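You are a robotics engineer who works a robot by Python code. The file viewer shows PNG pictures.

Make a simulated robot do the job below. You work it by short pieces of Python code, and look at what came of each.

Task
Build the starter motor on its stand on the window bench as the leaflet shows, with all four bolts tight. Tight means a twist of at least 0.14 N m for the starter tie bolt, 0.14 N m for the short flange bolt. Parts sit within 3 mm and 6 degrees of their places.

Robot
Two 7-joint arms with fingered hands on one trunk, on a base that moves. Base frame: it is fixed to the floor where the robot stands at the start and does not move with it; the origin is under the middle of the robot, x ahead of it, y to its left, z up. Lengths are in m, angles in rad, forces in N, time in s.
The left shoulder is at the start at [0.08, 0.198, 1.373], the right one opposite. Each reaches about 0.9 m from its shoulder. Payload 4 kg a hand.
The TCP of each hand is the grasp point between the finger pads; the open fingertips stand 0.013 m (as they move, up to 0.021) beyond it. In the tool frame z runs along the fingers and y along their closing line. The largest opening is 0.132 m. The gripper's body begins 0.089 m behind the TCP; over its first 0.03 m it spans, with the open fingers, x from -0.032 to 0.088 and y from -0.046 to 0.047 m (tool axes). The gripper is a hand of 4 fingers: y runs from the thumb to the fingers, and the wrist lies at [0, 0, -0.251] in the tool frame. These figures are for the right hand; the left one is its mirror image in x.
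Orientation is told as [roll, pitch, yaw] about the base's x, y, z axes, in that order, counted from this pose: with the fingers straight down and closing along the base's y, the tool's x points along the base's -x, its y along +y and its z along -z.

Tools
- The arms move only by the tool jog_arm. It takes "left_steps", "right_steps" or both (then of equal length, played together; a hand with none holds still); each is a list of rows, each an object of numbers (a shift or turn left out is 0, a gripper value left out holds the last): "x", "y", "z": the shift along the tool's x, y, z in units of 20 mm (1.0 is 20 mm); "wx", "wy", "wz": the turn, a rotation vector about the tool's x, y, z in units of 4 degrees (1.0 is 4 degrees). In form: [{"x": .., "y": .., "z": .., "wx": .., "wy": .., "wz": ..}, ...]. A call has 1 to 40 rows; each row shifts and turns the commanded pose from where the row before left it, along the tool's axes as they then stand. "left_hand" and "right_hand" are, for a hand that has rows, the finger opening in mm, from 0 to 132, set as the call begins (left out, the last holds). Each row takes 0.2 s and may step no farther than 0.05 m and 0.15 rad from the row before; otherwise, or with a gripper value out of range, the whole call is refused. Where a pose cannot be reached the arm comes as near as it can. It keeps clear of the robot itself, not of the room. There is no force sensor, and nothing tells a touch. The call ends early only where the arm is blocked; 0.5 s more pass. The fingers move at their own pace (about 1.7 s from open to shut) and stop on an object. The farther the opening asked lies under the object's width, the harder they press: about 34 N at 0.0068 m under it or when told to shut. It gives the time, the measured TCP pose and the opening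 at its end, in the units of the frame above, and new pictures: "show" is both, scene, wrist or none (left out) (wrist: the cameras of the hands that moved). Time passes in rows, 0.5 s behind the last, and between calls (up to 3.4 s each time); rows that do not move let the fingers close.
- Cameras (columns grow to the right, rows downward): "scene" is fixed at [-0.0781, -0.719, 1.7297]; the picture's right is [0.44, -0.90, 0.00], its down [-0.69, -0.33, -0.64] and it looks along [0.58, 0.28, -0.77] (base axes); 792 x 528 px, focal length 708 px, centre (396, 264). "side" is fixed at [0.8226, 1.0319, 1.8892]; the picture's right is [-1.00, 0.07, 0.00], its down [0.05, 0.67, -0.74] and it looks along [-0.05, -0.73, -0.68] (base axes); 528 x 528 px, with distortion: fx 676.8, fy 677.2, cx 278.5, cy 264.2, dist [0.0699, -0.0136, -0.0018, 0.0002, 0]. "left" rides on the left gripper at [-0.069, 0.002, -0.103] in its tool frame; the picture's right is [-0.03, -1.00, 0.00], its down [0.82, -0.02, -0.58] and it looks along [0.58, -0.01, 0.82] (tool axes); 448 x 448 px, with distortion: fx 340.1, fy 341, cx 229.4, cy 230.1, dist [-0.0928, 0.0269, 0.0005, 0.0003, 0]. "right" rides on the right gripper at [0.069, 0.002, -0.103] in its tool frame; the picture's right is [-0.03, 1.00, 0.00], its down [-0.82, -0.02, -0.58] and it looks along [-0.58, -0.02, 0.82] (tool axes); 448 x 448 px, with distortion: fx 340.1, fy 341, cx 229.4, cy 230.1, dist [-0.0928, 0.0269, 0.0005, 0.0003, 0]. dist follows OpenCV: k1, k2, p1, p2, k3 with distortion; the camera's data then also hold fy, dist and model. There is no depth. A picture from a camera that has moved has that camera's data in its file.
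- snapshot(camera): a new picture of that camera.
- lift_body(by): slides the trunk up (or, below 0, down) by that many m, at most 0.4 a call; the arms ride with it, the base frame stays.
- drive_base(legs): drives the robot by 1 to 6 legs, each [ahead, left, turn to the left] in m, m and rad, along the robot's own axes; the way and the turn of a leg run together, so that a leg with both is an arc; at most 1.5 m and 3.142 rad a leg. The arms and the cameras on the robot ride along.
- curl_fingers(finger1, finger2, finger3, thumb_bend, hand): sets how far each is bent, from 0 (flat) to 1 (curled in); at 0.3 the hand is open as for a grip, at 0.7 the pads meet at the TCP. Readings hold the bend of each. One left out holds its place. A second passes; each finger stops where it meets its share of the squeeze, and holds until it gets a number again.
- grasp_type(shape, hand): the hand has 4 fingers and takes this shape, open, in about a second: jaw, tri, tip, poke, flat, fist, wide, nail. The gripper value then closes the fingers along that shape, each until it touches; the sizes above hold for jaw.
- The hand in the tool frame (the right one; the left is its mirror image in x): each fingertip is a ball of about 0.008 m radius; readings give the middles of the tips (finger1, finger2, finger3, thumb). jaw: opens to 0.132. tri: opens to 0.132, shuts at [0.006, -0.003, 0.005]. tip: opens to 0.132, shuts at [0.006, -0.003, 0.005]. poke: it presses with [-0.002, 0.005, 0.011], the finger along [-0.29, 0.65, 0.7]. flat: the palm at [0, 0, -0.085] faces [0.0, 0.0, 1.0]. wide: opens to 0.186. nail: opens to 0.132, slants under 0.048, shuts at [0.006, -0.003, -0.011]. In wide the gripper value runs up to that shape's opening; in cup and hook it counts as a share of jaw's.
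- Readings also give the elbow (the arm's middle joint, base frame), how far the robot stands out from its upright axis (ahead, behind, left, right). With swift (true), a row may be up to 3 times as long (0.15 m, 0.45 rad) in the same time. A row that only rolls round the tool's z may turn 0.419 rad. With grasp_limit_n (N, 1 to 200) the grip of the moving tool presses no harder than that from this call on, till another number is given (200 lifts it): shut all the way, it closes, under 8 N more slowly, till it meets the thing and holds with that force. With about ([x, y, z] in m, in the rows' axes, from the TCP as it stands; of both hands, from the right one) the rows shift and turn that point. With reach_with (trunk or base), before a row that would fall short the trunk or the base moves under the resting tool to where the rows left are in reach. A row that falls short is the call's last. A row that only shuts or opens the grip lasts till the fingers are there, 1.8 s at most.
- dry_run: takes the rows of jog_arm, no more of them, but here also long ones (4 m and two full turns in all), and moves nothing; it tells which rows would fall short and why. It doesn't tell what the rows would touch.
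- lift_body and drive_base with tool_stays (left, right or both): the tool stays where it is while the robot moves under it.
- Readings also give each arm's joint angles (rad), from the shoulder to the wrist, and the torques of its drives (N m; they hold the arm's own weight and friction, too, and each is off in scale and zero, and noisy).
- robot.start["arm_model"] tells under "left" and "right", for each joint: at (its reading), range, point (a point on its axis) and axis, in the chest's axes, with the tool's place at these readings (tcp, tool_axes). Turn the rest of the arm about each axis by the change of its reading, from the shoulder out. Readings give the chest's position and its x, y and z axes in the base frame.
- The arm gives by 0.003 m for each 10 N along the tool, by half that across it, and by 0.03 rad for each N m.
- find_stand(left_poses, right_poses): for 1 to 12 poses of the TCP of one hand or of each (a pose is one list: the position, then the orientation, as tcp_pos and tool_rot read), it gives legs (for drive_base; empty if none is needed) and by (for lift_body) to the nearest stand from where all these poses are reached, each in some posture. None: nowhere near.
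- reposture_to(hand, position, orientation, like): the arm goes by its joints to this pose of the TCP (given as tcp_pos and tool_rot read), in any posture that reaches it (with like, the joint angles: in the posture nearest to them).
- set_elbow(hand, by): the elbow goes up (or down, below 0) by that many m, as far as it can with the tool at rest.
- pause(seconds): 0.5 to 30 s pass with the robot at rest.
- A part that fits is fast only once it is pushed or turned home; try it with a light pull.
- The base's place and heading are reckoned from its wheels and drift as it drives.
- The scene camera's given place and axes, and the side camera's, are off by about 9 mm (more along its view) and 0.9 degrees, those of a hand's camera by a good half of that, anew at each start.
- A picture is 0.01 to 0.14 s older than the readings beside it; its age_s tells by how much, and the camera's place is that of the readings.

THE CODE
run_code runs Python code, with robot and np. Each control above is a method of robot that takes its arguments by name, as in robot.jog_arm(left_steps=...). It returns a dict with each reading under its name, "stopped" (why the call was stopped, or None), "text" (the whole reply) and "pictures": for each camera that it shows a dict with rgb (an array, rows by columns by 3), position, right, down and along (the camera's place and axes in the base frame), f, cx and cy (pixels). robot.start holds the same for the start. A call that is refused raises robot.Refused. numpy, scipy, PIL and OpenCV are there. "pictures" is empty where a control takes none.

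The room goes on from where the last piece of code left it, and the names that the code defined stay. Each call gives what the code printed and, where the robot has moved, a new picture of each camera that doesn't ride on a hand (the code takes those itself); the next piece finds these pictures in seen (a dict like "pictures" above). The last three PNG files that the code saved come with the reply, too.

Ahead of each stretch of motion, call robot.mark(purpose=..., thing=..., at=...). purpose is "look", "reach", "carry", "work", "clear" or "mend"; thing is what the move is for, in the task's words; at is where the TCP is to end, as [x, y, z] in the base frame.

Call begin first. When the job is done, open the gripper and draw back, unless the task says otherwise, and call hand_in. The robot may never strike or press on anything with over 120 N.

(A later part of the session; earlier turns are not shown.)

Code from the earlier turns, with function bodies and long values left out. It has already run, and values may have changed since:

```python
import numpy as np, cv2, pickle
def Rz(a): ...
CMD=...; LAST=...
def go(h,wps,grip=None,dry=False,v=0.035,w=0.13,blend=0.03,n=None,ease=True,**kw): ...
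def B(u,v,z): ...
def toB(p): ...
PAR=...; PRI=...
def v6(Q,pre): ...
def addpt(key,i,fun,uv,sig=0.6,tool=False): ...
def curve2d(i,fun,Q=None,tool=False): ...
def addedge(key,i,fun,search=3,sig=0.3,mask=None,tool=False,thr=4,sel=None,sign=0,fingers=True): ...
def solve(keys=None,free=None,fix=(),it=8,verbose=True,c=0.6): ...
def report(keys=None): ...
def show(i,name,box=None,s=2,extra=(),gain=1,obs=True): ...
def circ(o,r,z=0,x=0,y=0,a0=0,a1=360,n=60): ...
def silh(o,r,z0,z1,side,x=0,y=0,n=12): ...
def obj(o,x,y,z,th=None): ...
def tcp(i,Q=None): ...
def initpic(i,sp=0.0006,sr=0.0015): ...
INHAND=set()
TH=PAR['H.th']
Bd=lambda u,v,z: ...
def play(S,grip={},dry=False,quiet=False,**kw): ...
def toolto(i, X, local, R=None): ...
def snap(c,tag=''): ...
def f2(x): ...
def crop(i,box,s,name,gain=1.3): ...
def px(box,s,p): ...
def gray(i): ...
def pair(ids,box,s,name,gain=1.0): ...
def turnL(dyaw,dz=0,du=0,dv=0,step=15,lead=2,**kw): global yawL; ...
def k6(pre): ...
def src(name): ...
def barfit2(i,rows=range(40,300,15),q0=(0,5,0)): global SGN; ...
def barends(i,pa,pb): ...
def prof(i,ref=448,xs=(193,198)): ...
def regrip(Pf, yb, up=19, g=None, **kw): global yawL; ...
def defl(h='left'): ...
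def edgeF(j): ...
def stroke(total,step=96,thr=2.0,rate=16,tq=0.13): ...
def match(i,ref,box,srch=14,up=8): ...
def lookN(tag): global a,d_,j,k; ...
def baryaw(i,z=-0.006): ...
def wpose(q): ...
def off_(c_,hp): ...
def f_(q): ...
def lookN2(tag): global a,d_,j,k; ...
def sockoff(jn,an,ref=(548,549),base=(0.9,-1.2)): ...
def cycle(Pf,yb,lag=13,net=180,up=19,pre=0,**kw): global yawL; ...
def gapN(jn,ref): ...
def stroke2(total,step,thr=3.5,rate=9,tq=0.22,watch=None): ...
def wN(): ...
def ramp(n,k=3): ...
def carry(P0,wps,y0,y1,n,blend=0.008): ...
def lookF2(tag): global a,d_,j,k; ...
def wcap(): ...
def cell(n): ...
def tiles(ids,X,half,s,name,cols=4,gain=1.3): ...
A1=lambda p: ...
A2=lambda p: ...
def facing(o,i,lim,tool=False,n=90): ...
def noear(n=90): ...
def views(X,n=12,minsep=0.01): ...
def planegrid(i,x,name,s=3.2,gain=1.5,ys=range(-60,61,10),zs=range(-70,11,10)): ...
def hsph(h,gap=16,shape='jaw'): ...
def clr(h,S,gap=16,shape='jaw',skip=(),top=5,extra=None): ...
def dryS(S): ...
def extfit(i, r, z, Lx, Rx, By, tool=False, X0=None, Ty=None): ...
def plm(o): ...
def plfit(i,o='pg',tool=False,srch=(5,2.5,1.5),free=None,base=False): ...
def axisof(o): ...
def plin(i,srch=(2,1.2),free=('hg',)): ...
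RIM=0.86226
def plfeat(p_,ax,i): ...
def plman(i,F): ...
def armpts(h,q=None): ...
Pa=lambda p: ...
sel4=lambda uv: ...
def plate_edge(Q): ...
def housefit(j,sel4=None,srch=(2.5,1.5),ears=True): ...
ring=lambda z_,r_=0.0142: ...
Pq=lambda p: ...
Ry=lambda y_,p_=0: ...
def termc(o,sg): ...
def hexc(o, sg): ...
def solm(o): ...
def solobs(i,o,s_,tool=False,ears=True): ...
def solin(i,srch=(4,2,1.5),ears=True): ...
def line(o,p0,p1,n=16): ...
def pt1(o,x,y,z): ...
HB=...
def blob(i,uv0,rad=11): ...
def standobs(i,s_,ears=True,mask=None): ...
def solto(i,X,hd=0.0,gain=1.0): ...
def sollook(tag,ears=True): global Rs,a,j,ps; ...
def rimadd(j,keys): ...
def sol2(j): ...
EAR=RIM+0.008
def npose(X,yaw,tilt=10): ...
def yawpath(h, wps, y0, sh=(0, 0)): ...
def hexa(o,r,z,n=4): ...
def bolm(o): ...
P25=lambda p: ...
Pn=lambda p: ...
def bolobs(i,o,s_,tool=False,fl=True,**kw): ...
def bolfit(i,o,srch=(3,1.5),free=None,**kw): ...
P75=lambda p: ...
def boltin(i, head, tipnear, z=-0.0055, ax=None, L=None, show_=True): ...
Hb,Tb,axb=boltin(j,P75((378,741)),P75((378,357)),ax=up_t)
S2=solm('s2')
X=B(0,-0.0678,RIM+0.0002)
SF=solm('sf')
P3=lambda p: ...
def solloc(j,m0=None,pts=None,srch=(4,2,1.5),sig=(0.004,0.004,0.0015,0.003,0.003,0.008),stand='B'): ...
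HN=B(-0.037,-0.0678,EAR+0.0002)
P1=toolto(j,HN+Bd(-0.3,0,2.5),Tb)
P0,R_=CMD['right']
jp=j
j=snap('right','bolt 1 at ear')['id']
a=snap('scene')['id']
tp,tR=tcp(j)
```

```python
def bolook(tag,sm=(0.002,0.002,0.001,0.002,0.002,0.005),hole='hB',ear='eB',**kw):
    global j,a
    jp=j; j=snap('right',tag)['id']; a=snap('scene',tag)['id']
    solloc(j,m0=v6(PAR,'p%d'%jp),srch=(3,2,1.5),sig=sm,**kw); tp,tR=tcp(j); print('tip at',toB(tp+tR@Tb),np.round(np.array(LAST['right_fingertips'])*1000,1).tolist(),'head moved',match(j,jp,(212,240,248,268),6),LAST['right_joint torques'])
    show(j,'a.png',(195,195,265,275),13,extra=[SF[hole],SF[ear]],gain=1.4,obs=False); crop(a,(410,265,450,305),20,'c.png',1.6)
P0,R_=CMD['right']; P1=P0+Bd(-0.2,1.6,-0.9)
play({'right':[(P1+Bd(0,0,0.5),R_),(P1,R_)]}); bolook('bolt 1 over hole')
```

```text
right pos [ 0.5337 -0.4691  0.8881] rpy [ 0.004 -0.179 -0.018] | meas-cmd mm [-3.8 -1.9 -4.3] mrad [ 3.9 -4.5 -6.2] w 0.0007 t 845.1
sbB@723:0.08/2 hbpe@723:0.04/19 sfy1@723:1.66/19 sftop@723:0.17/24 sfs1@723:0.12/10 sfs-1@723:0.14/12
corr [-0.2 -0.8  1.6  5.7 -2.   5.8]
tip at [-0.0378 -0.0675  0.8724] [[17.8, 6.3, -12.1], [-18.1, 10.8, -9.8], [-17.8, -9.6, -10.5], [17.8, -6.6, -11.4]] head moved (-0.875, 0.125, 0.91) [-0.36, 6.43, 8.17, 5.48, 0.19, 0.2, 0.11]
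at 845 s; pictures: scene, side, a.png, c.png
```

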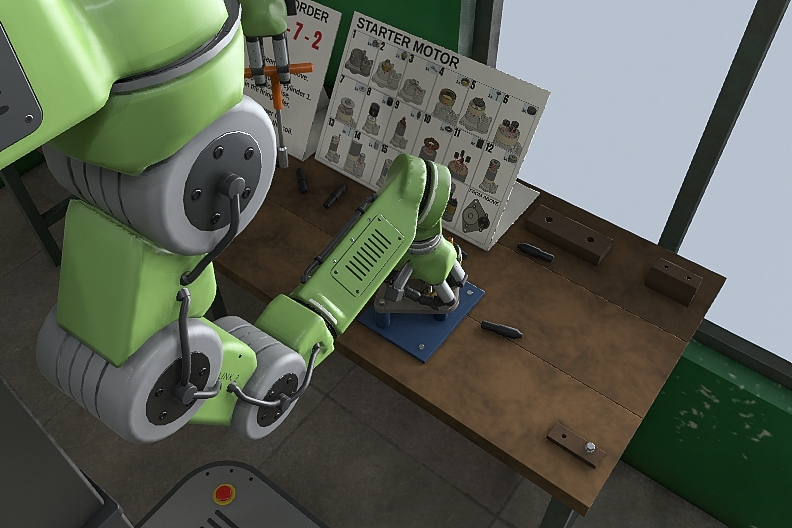

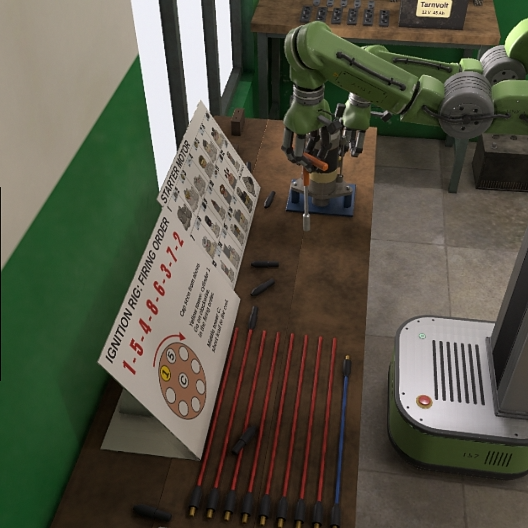

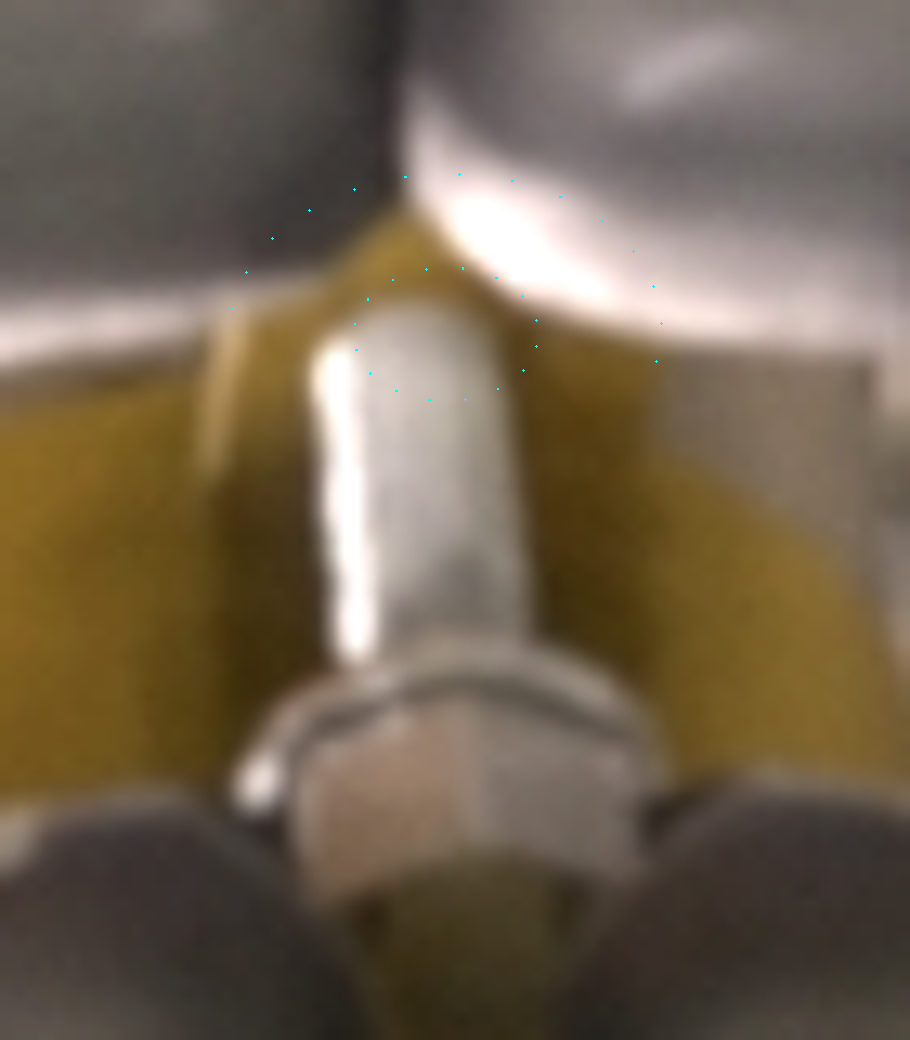

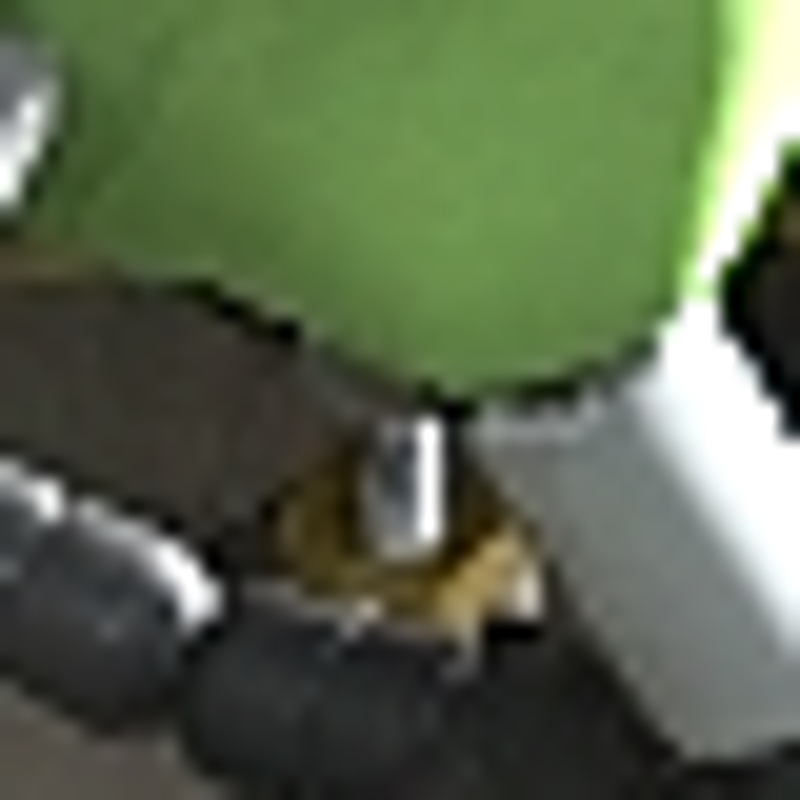

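```python
P0,R_=CMD['right']; P1=P0+Bd(0,0,1.8)
play({'right':[(P1,R_)]*2}); bolook('bolt 1 freed')
```

```text
right pos [ 0.5335 -0.47    0.8898] rpy [ 0.004 -0.177 -0.018] | meas-cmd mm [-4.  -2.8 -4.4] mrad [ 3.9 -2.5 -6.3] w 0.0007 t 845.6
sbB@725:0.05/2 hbpe@725:0.09/18 sfy1@725:1.51/22 sftop@725:0.16/23 sfs1@725:0.13/11 sfs-1@725:0.07/12
corr [ 0.  -0.4  0.4  6.4 -1.7  4.1]
tip at [-0.0379 -0.068   0.8724] [[17.8, 6.3, -12.1], [-17.9, 10.2, -10.5], [-17.9, -9.8, -10.6], [17.8, -6.6, -11.4]] head moved (0.5, -0.375, 0.97) [0.09, 6.78, 8.93, 6.29, 0.22, 0.18, 0.08]
at 846 s; pictures: scene, side, a.png, c.png
```

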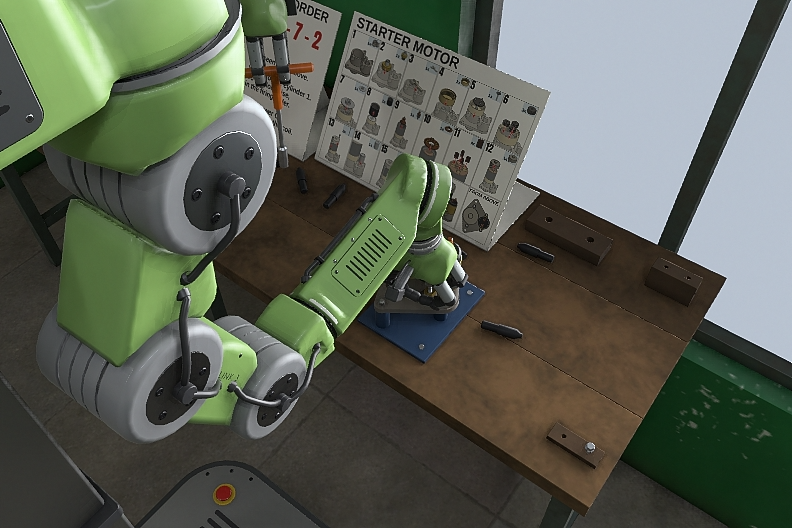

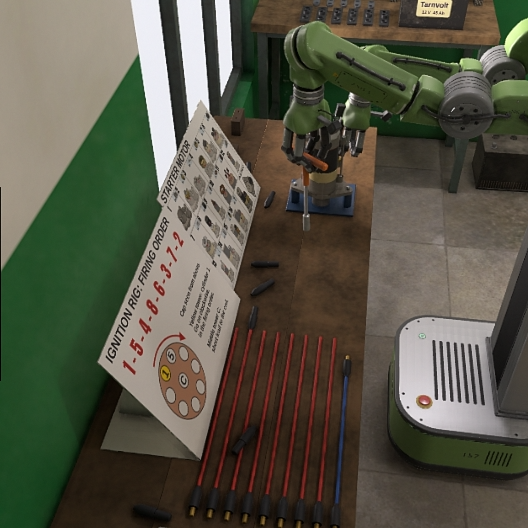

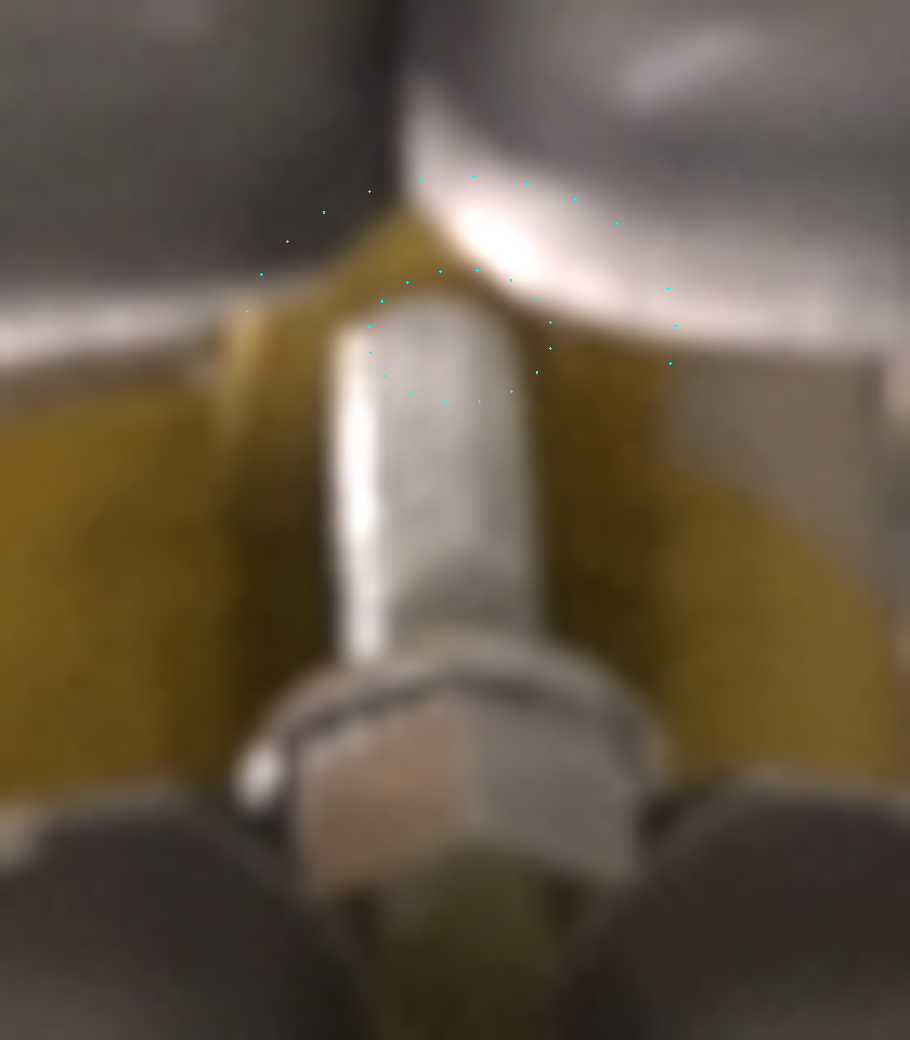

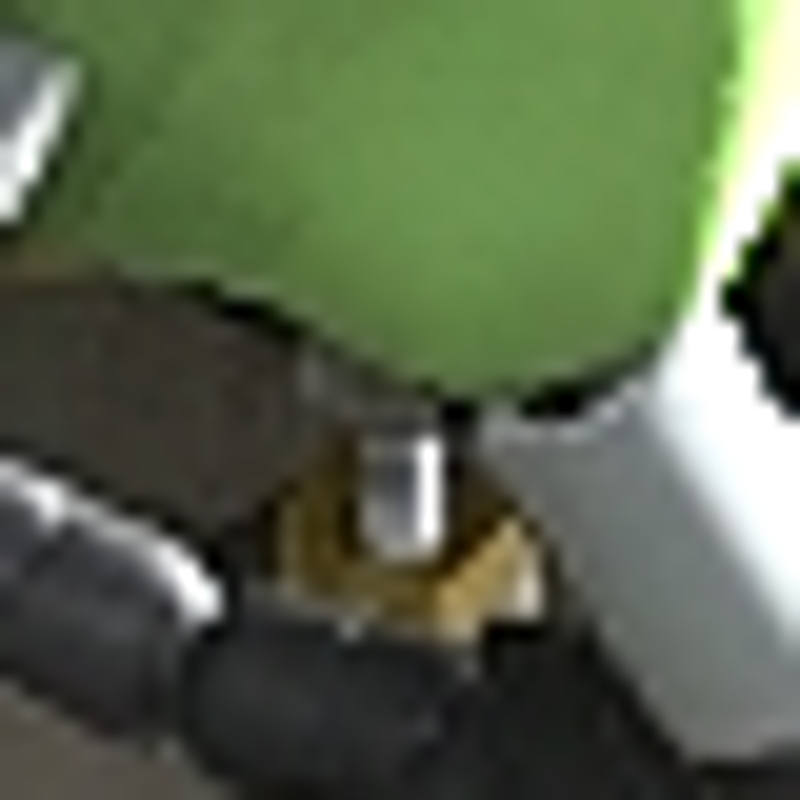

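```python
P0,R_=CMD['right']
play({'right':[(P0+Bd(0,0,1.6),R_),(P0+Bd(0.7,0.6,1.8),R_)]}); bolook('bolt 1 freed 2')
```

```text
right pos [ 0.535  -0.4699  0.8905] rpy [ 0.004 -0.176 -0.021] | meas-cmd mm [-3.3 -3.1 -5.5] mrad [ 3.9 -1.5 -9.3] w 0.0007 t 846.1
sbB@727:0.11/2 hbpe@727:0.09/19 sfy1@727:1.81/20 sftop@727:0.09/27 sfs1@727:0.19/11 sfs-1@727:0.17/11
corr [-1.5 -0.5  1.7  6.4 -2.3  7.1]
tip at [-0.0375 -0.0673  0.875 ] [[17.8, 6.3, -12.1], [-17.9, 10.2, -10.5], [-17.9, -9.8, -10.6], [17.8, -6.6, -11.4]] head moved (0.0, -0.125, 0.98) [-0.25, 7.2, 9.04, 5.92, 0.18, 0.17, 0.13]
at 846 s; pictures: scene, side, a.png, c.png
```

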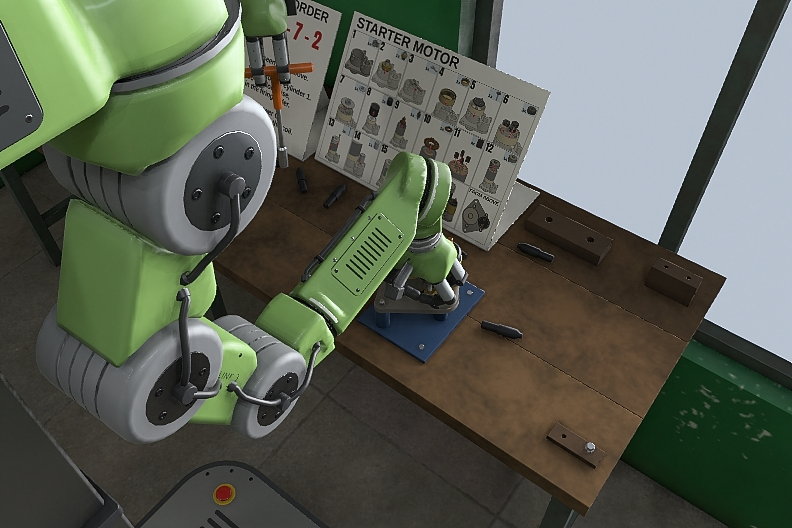

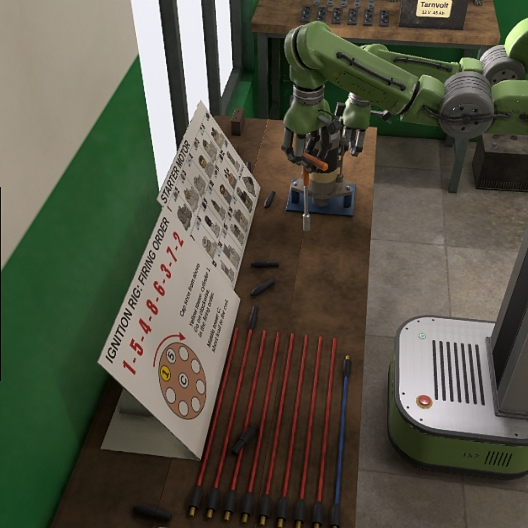

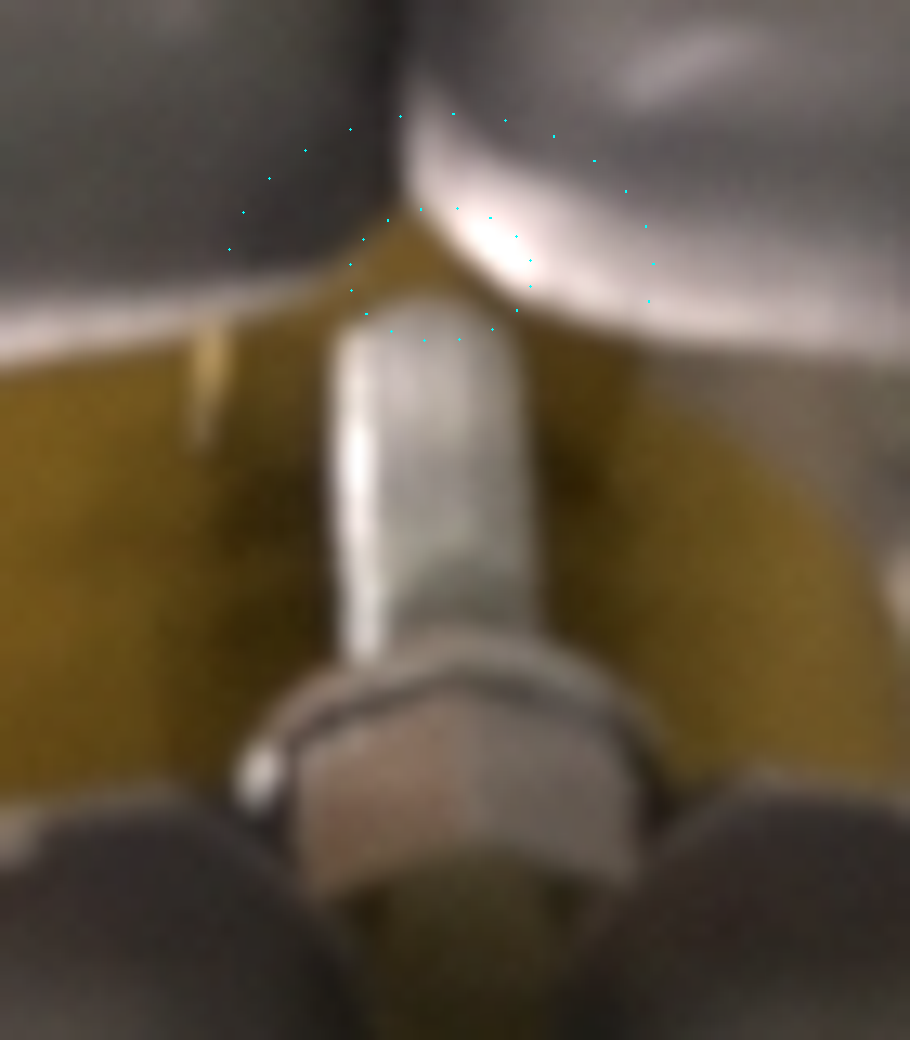

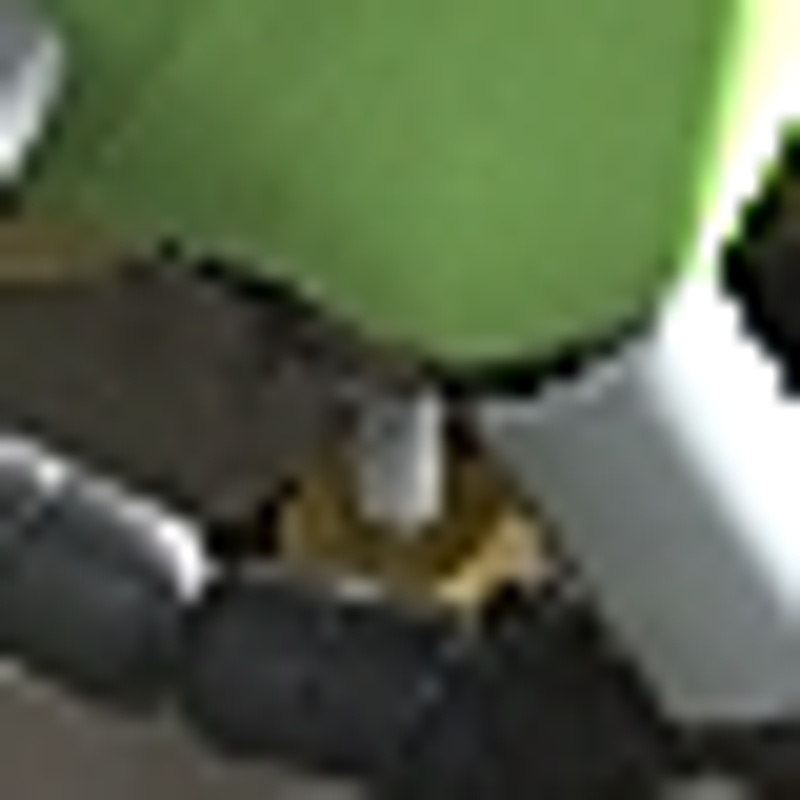

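```python
EE=[line('sf',(-0.0259,s_*0.0075,z_),(-0.037,s_*0.0075,z_),8) for s_ in (1,-1) for z_ in (0.008,)]+[line('sf',(-0.0259,s_*0.0075,0),(-0.0259,s_*0.0075,0.008),6) for s_ in (1,-1)]+[circ('sf',0.027,0.008,a0=164,a1=196,n=10),SF['base'],SF['hB']]
show(725,'a.png',(195,205,275,255),18,extra=EE,gain=1.9,obs=False); show(727,'b.png',(195,205,275,255),18,extra=EE,gain=1.9,obs=False)
crop(317,(220,330,250,365),25,'c.png',0.9)
```

```text
at 846 s; pictures: a.png, b.png, c.png
```

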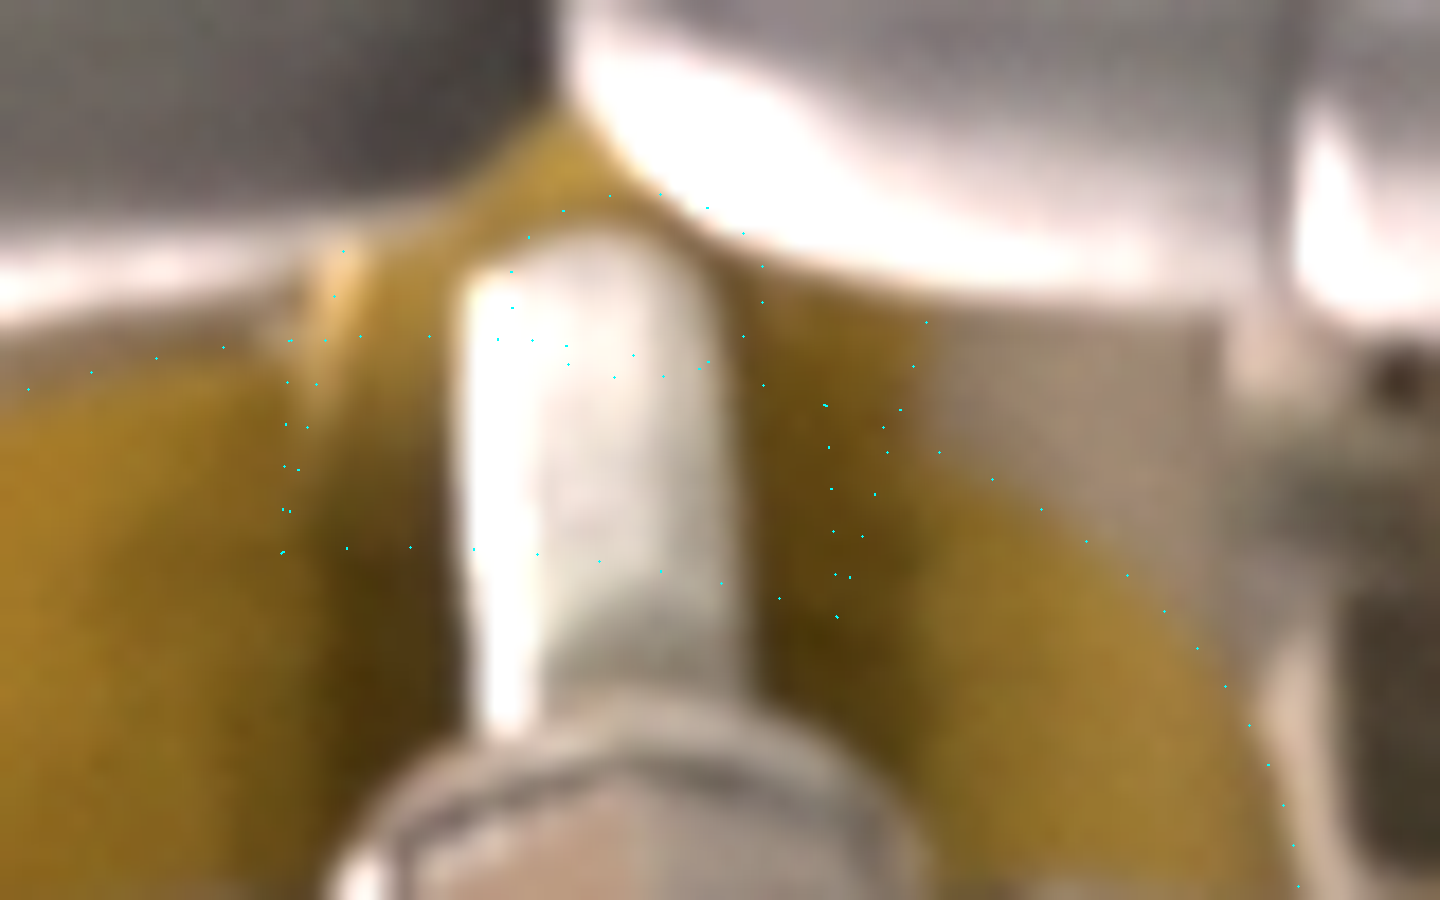

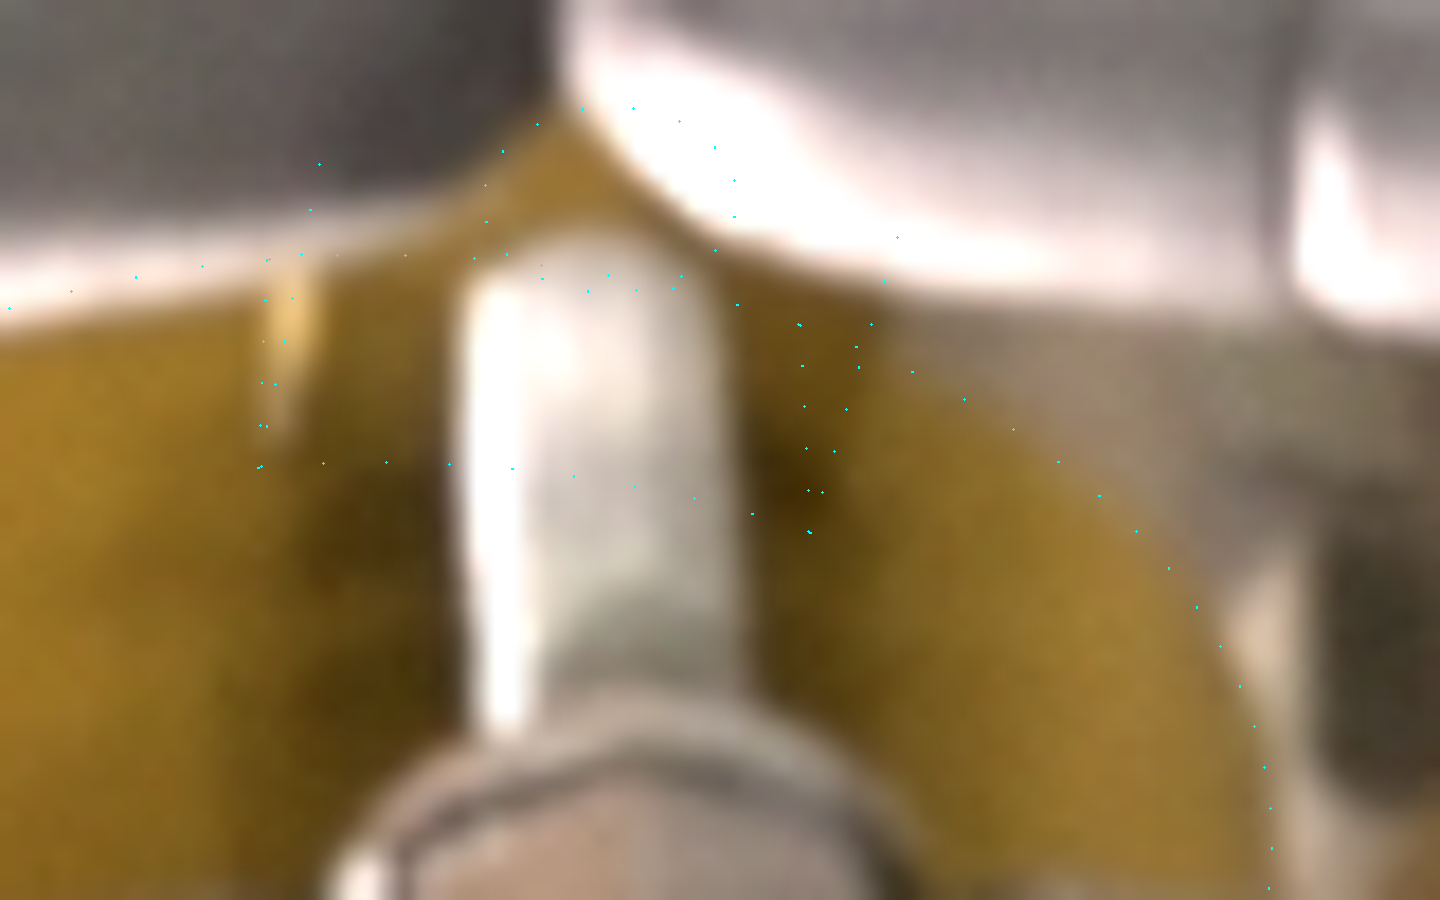

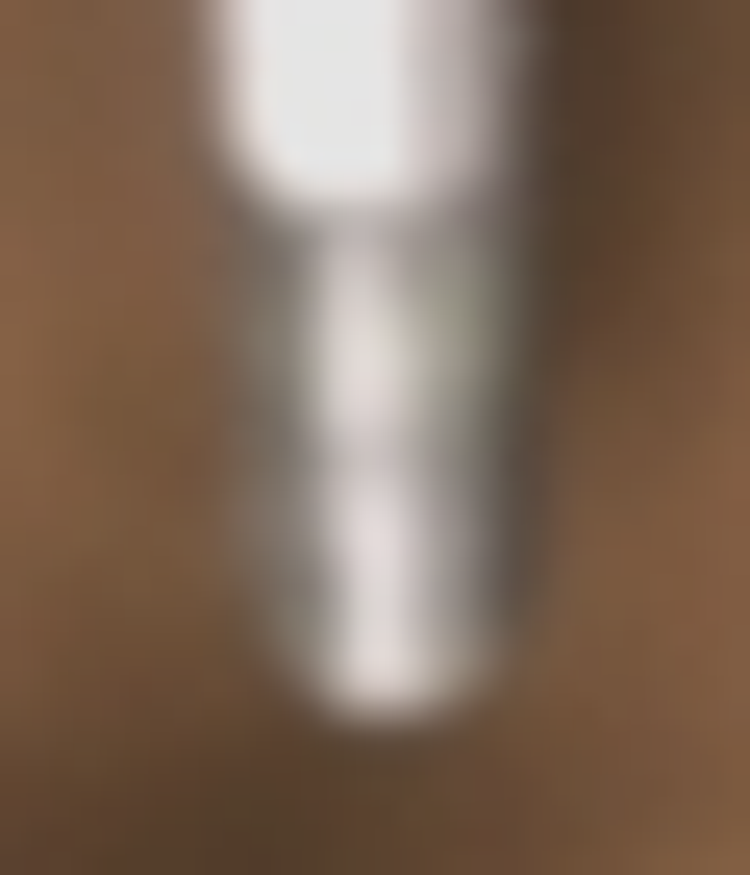

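```python
Tb=Tb+np.array([0,-0.0007,0]); Tb=Tb+0.0021*(-axb)+np.array([-0.00115,0,0])
tp,tR=tcp(j); print('tip now',toB(tp+tR@Tb))
HN=B(-0.037,-0.0675,EAR+0.0002)
P1=toolto(j,HN+Bd(0,0,1.3),Tb); P0,R_=CMD['right']; print(np.round((Rz(-TH)@(P1-P0))*1000,2))
play({'right':[(P1+Bd(0,0,0.8),R_),(P1,R_)]}); bolook('bolt 1 aimed')
```

```text
tip now [-0.0362 -0.0677  0.8731]
[-0.76  0.2  -1.36]
right pos [ 0.5348 -0.4687  0.8898] rpy [ 0.006 -0.175 -0.02 ] | meas-cmd mm [-2.8 -2.3 -4.8] mrad [ 5.9 -0.6 -7.9] w 0.0007 t 846.9
sbB@729:0.14/2 hbpe@729:0.05/19 sfy1@729:1.86/22 sftop@729:0.08/25 sfs1@729:0.19/11 sfs-1@729:0.18/11
corr [-0.6 -0.3  1.1  6.5 -2.9  6.1]
tip at [-0.0358 -0.0668  0.8722] [[17.8, 6.3, -12.1], [-17.9, 10.2, -10.5], [-17.9, -9.8, -10.6], [17.8, -6.6, -11.4]] head moved (0.0, 0.0, 0.99) [-0.15, 7.11, 9.35, 5.95, 0.13, 0.22, 0.11]
at 847 s; pictures: scene, side, a.png, c.png
```

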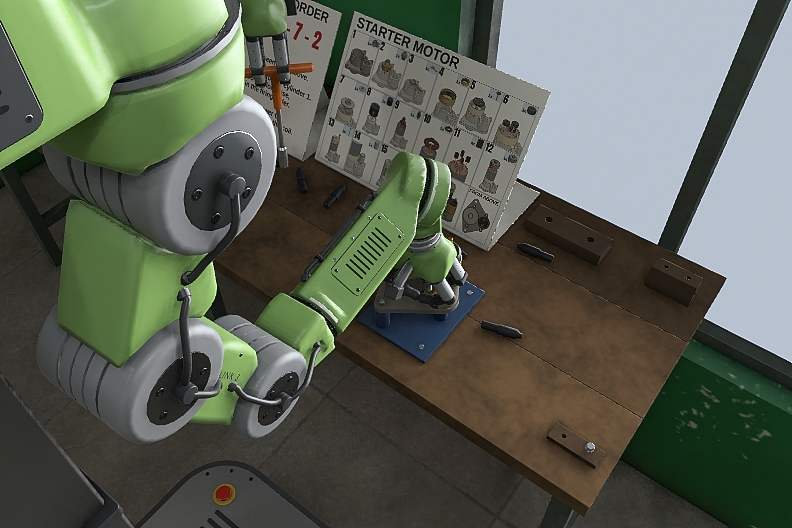

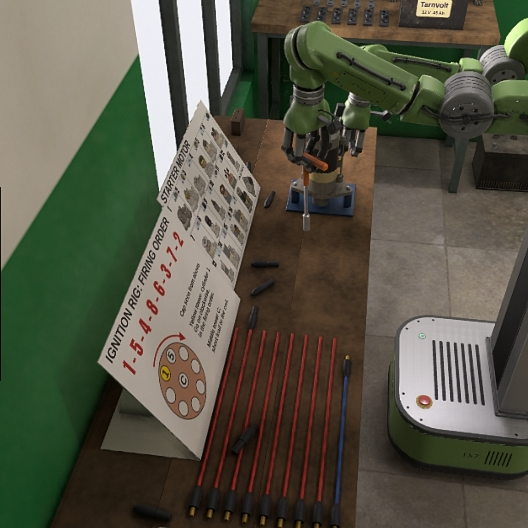

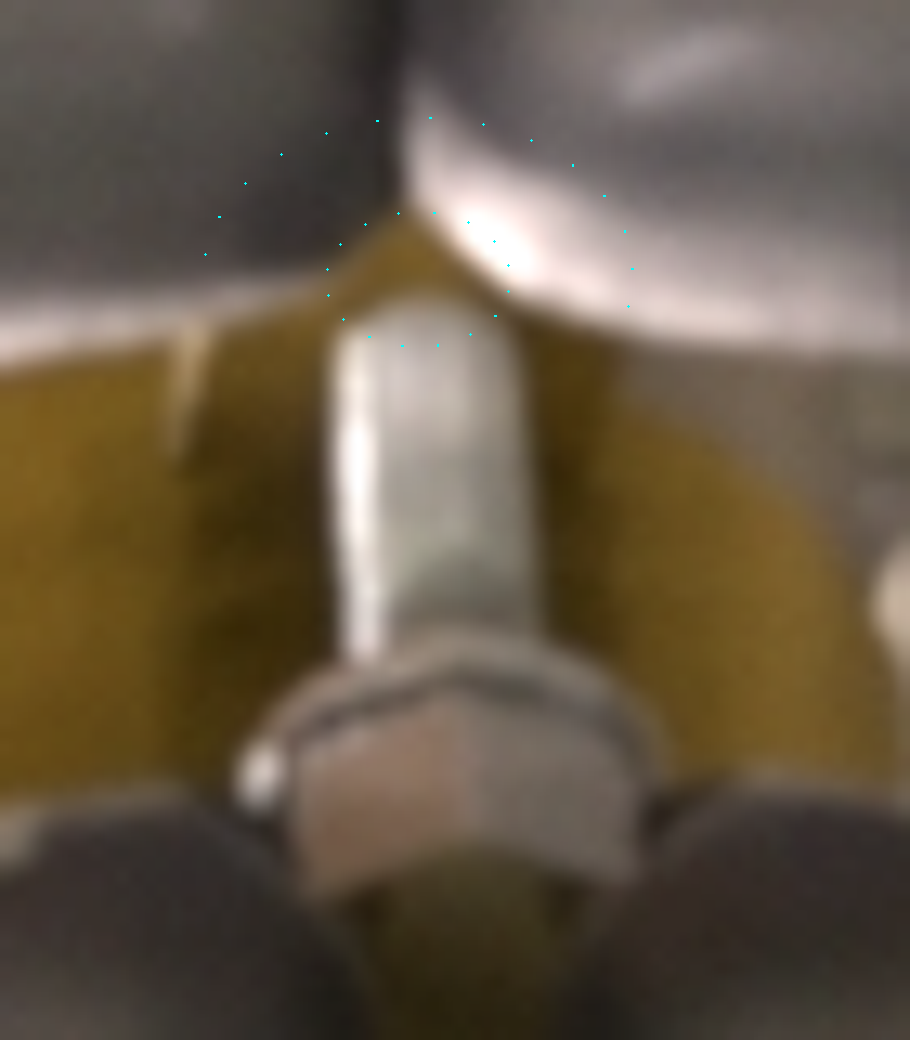

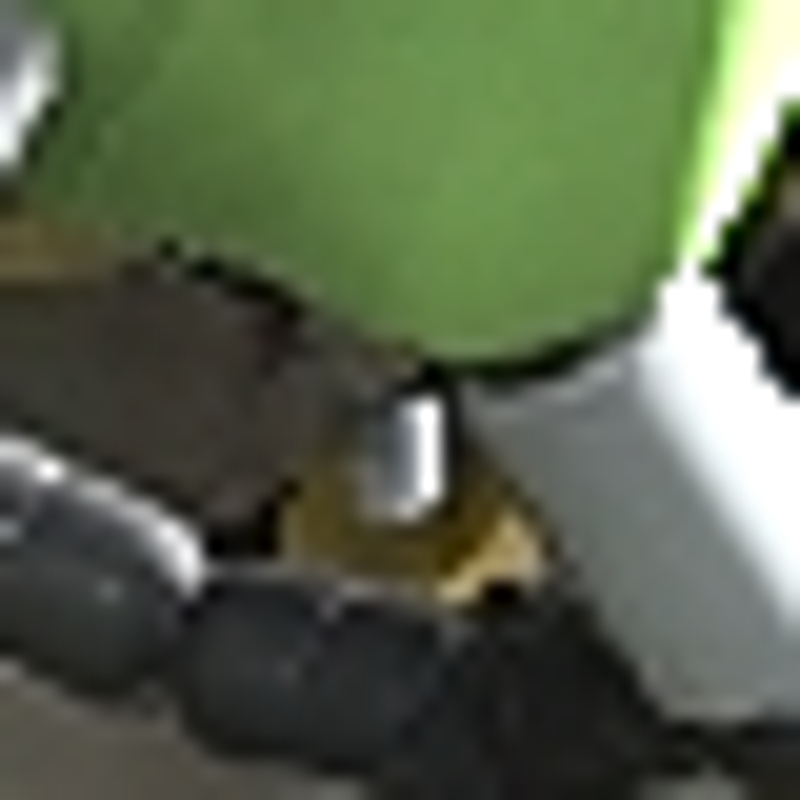

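```python
P0,R_=CMD['right']
play({'right':[(P0+Bd(-0.9,-0.2,-0.5),R_),(P0+Bd(-1.0,-0.2,-1.5),R_),(P0+Bd(-1.1,-0.2,-2.4),R_),(P0+Bd(-1.2,-0.2,-3.2),R_)]}); bolook('bolt 1 landing')
```

```text
right pos [ 0.5325 -0.4687  0.8861] rpy [ 0.006 -0.175 -0.02 ] | meas-cmd mm [-3.9 -2.4 -5.3] mrad [ 5.9 -0.6 -7.9] w 0.0007 t 847.9
sbB@731:0.13/2 hbpe@731:0.08/18 sfy1@731:1.26/17 sftop@731:0.21/26 sfs1@731:0.17/11 sfs-1@731:0.19/12
corr [-0.4 -0.5  1.9  6.1 -3.   6.2]
tip at [-0.0375 -0.0675  0.8683] [[17.8, 6.3, -12.1], [-17.9, 10.2, -10.5], [-17.9, -9.8, -10.6], [17.8, -6.6, -11.4]] head moved (0.0, 0.125, 0.99) [0.2, 6.69, 8.9, 6.6, 0.09, 0.27, 0.07]
at 848 s; pictures: scene, side, a.png, c.png
```

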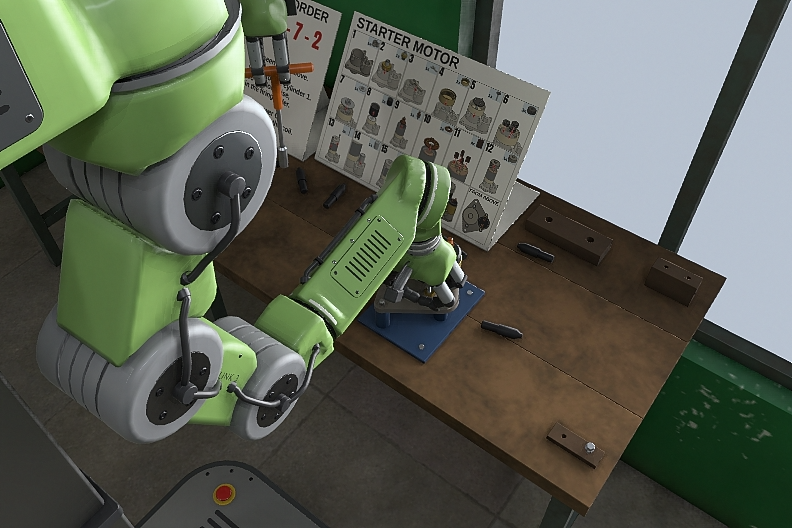

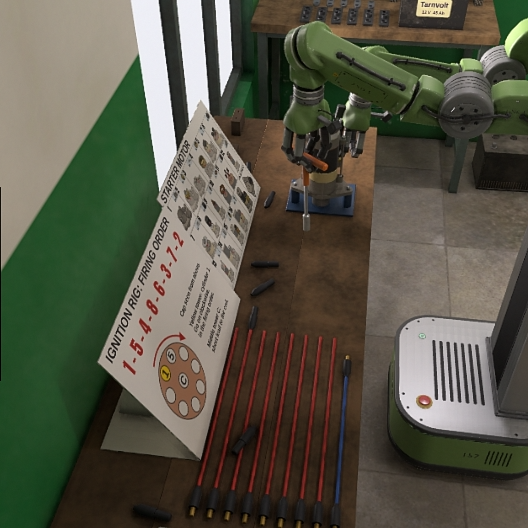

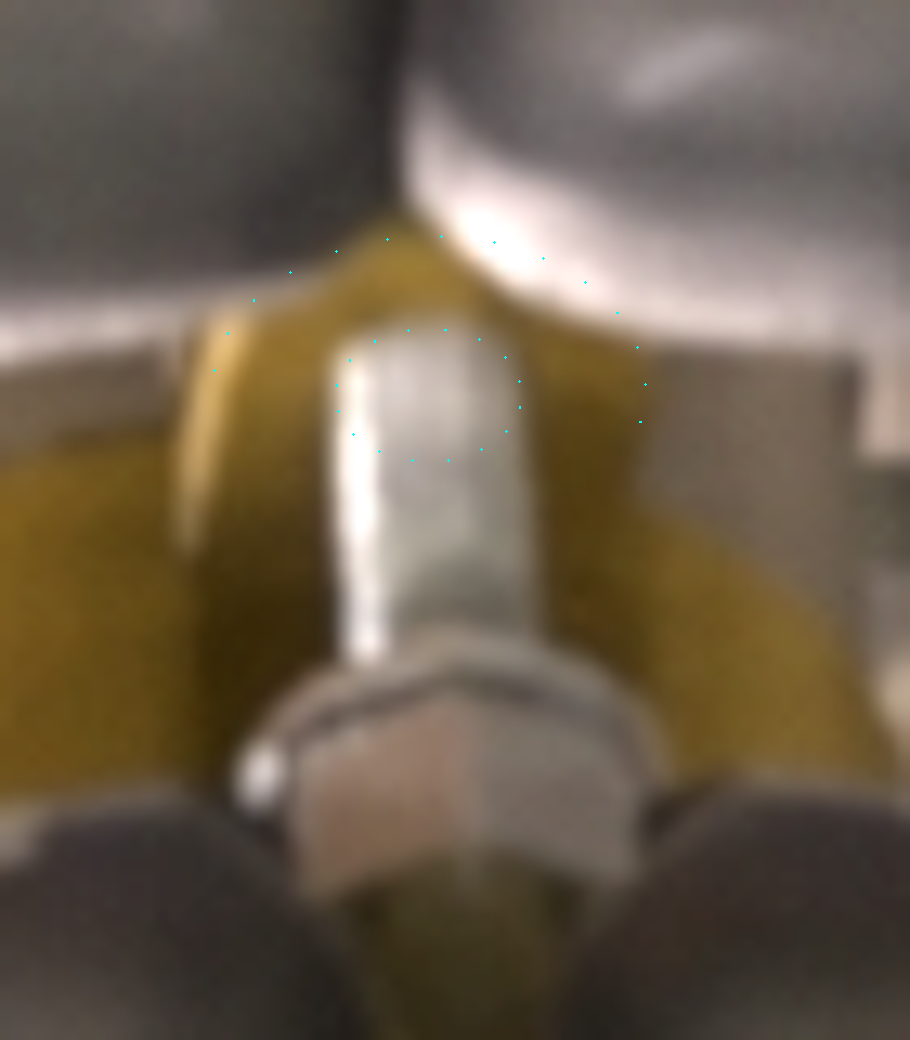

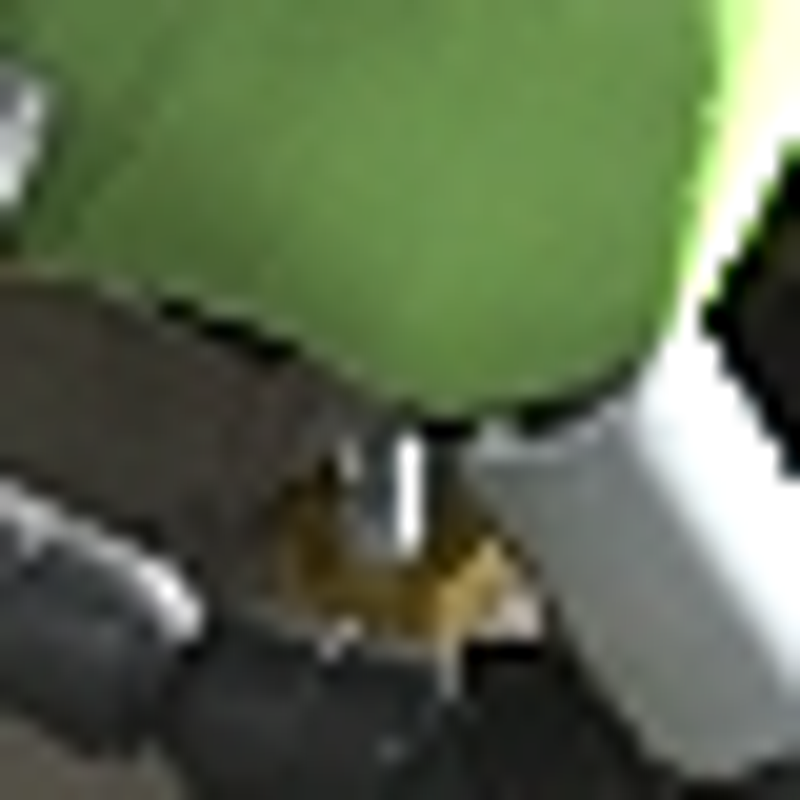

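```python
P0,R_=CMD['right']
play({'right':[(P0+Bd(0.2,-0.3,z_),R_) for z_ in (-1.5,-3.5,-5.2,-6.5,-7.5)]}); bolook('bolt 1 in ear')
```

```text
right pos [ 0.5325 -0.4681  0.8793] rpy [ 0.005 -0.176 -0.02 ] | meas-cmd mm [-4.  -1.4 -4.6] mrad [ 4.9 -1.5 -8.1] w 0.0007 t 849.2
sbB@733:0.09/2 hbpe@733:0.05/17 sfy1@733:1.67/21 sftop@733:0.14/26 sfs1@733:0.13/14 sfs-1@733:0.16/16
corr [-0.9 -0.3  0.7  6.1 -3.2  4.9]
tip at [-0.0379 -0.0674  0.8606] [[17.8, 6.3, -12.1], [-17.9, 10.2, -10.5], [-17.9, -9.8, -10.6], [17.8, -6.6, -11.4]] head moved (0.0, 0.0, 0.96) [-0.36, 7.19, 8.93, 6.35, 0.08, 0.3, 0.05]
at 849 s; pictures: scene, side, a.png, c.png
```

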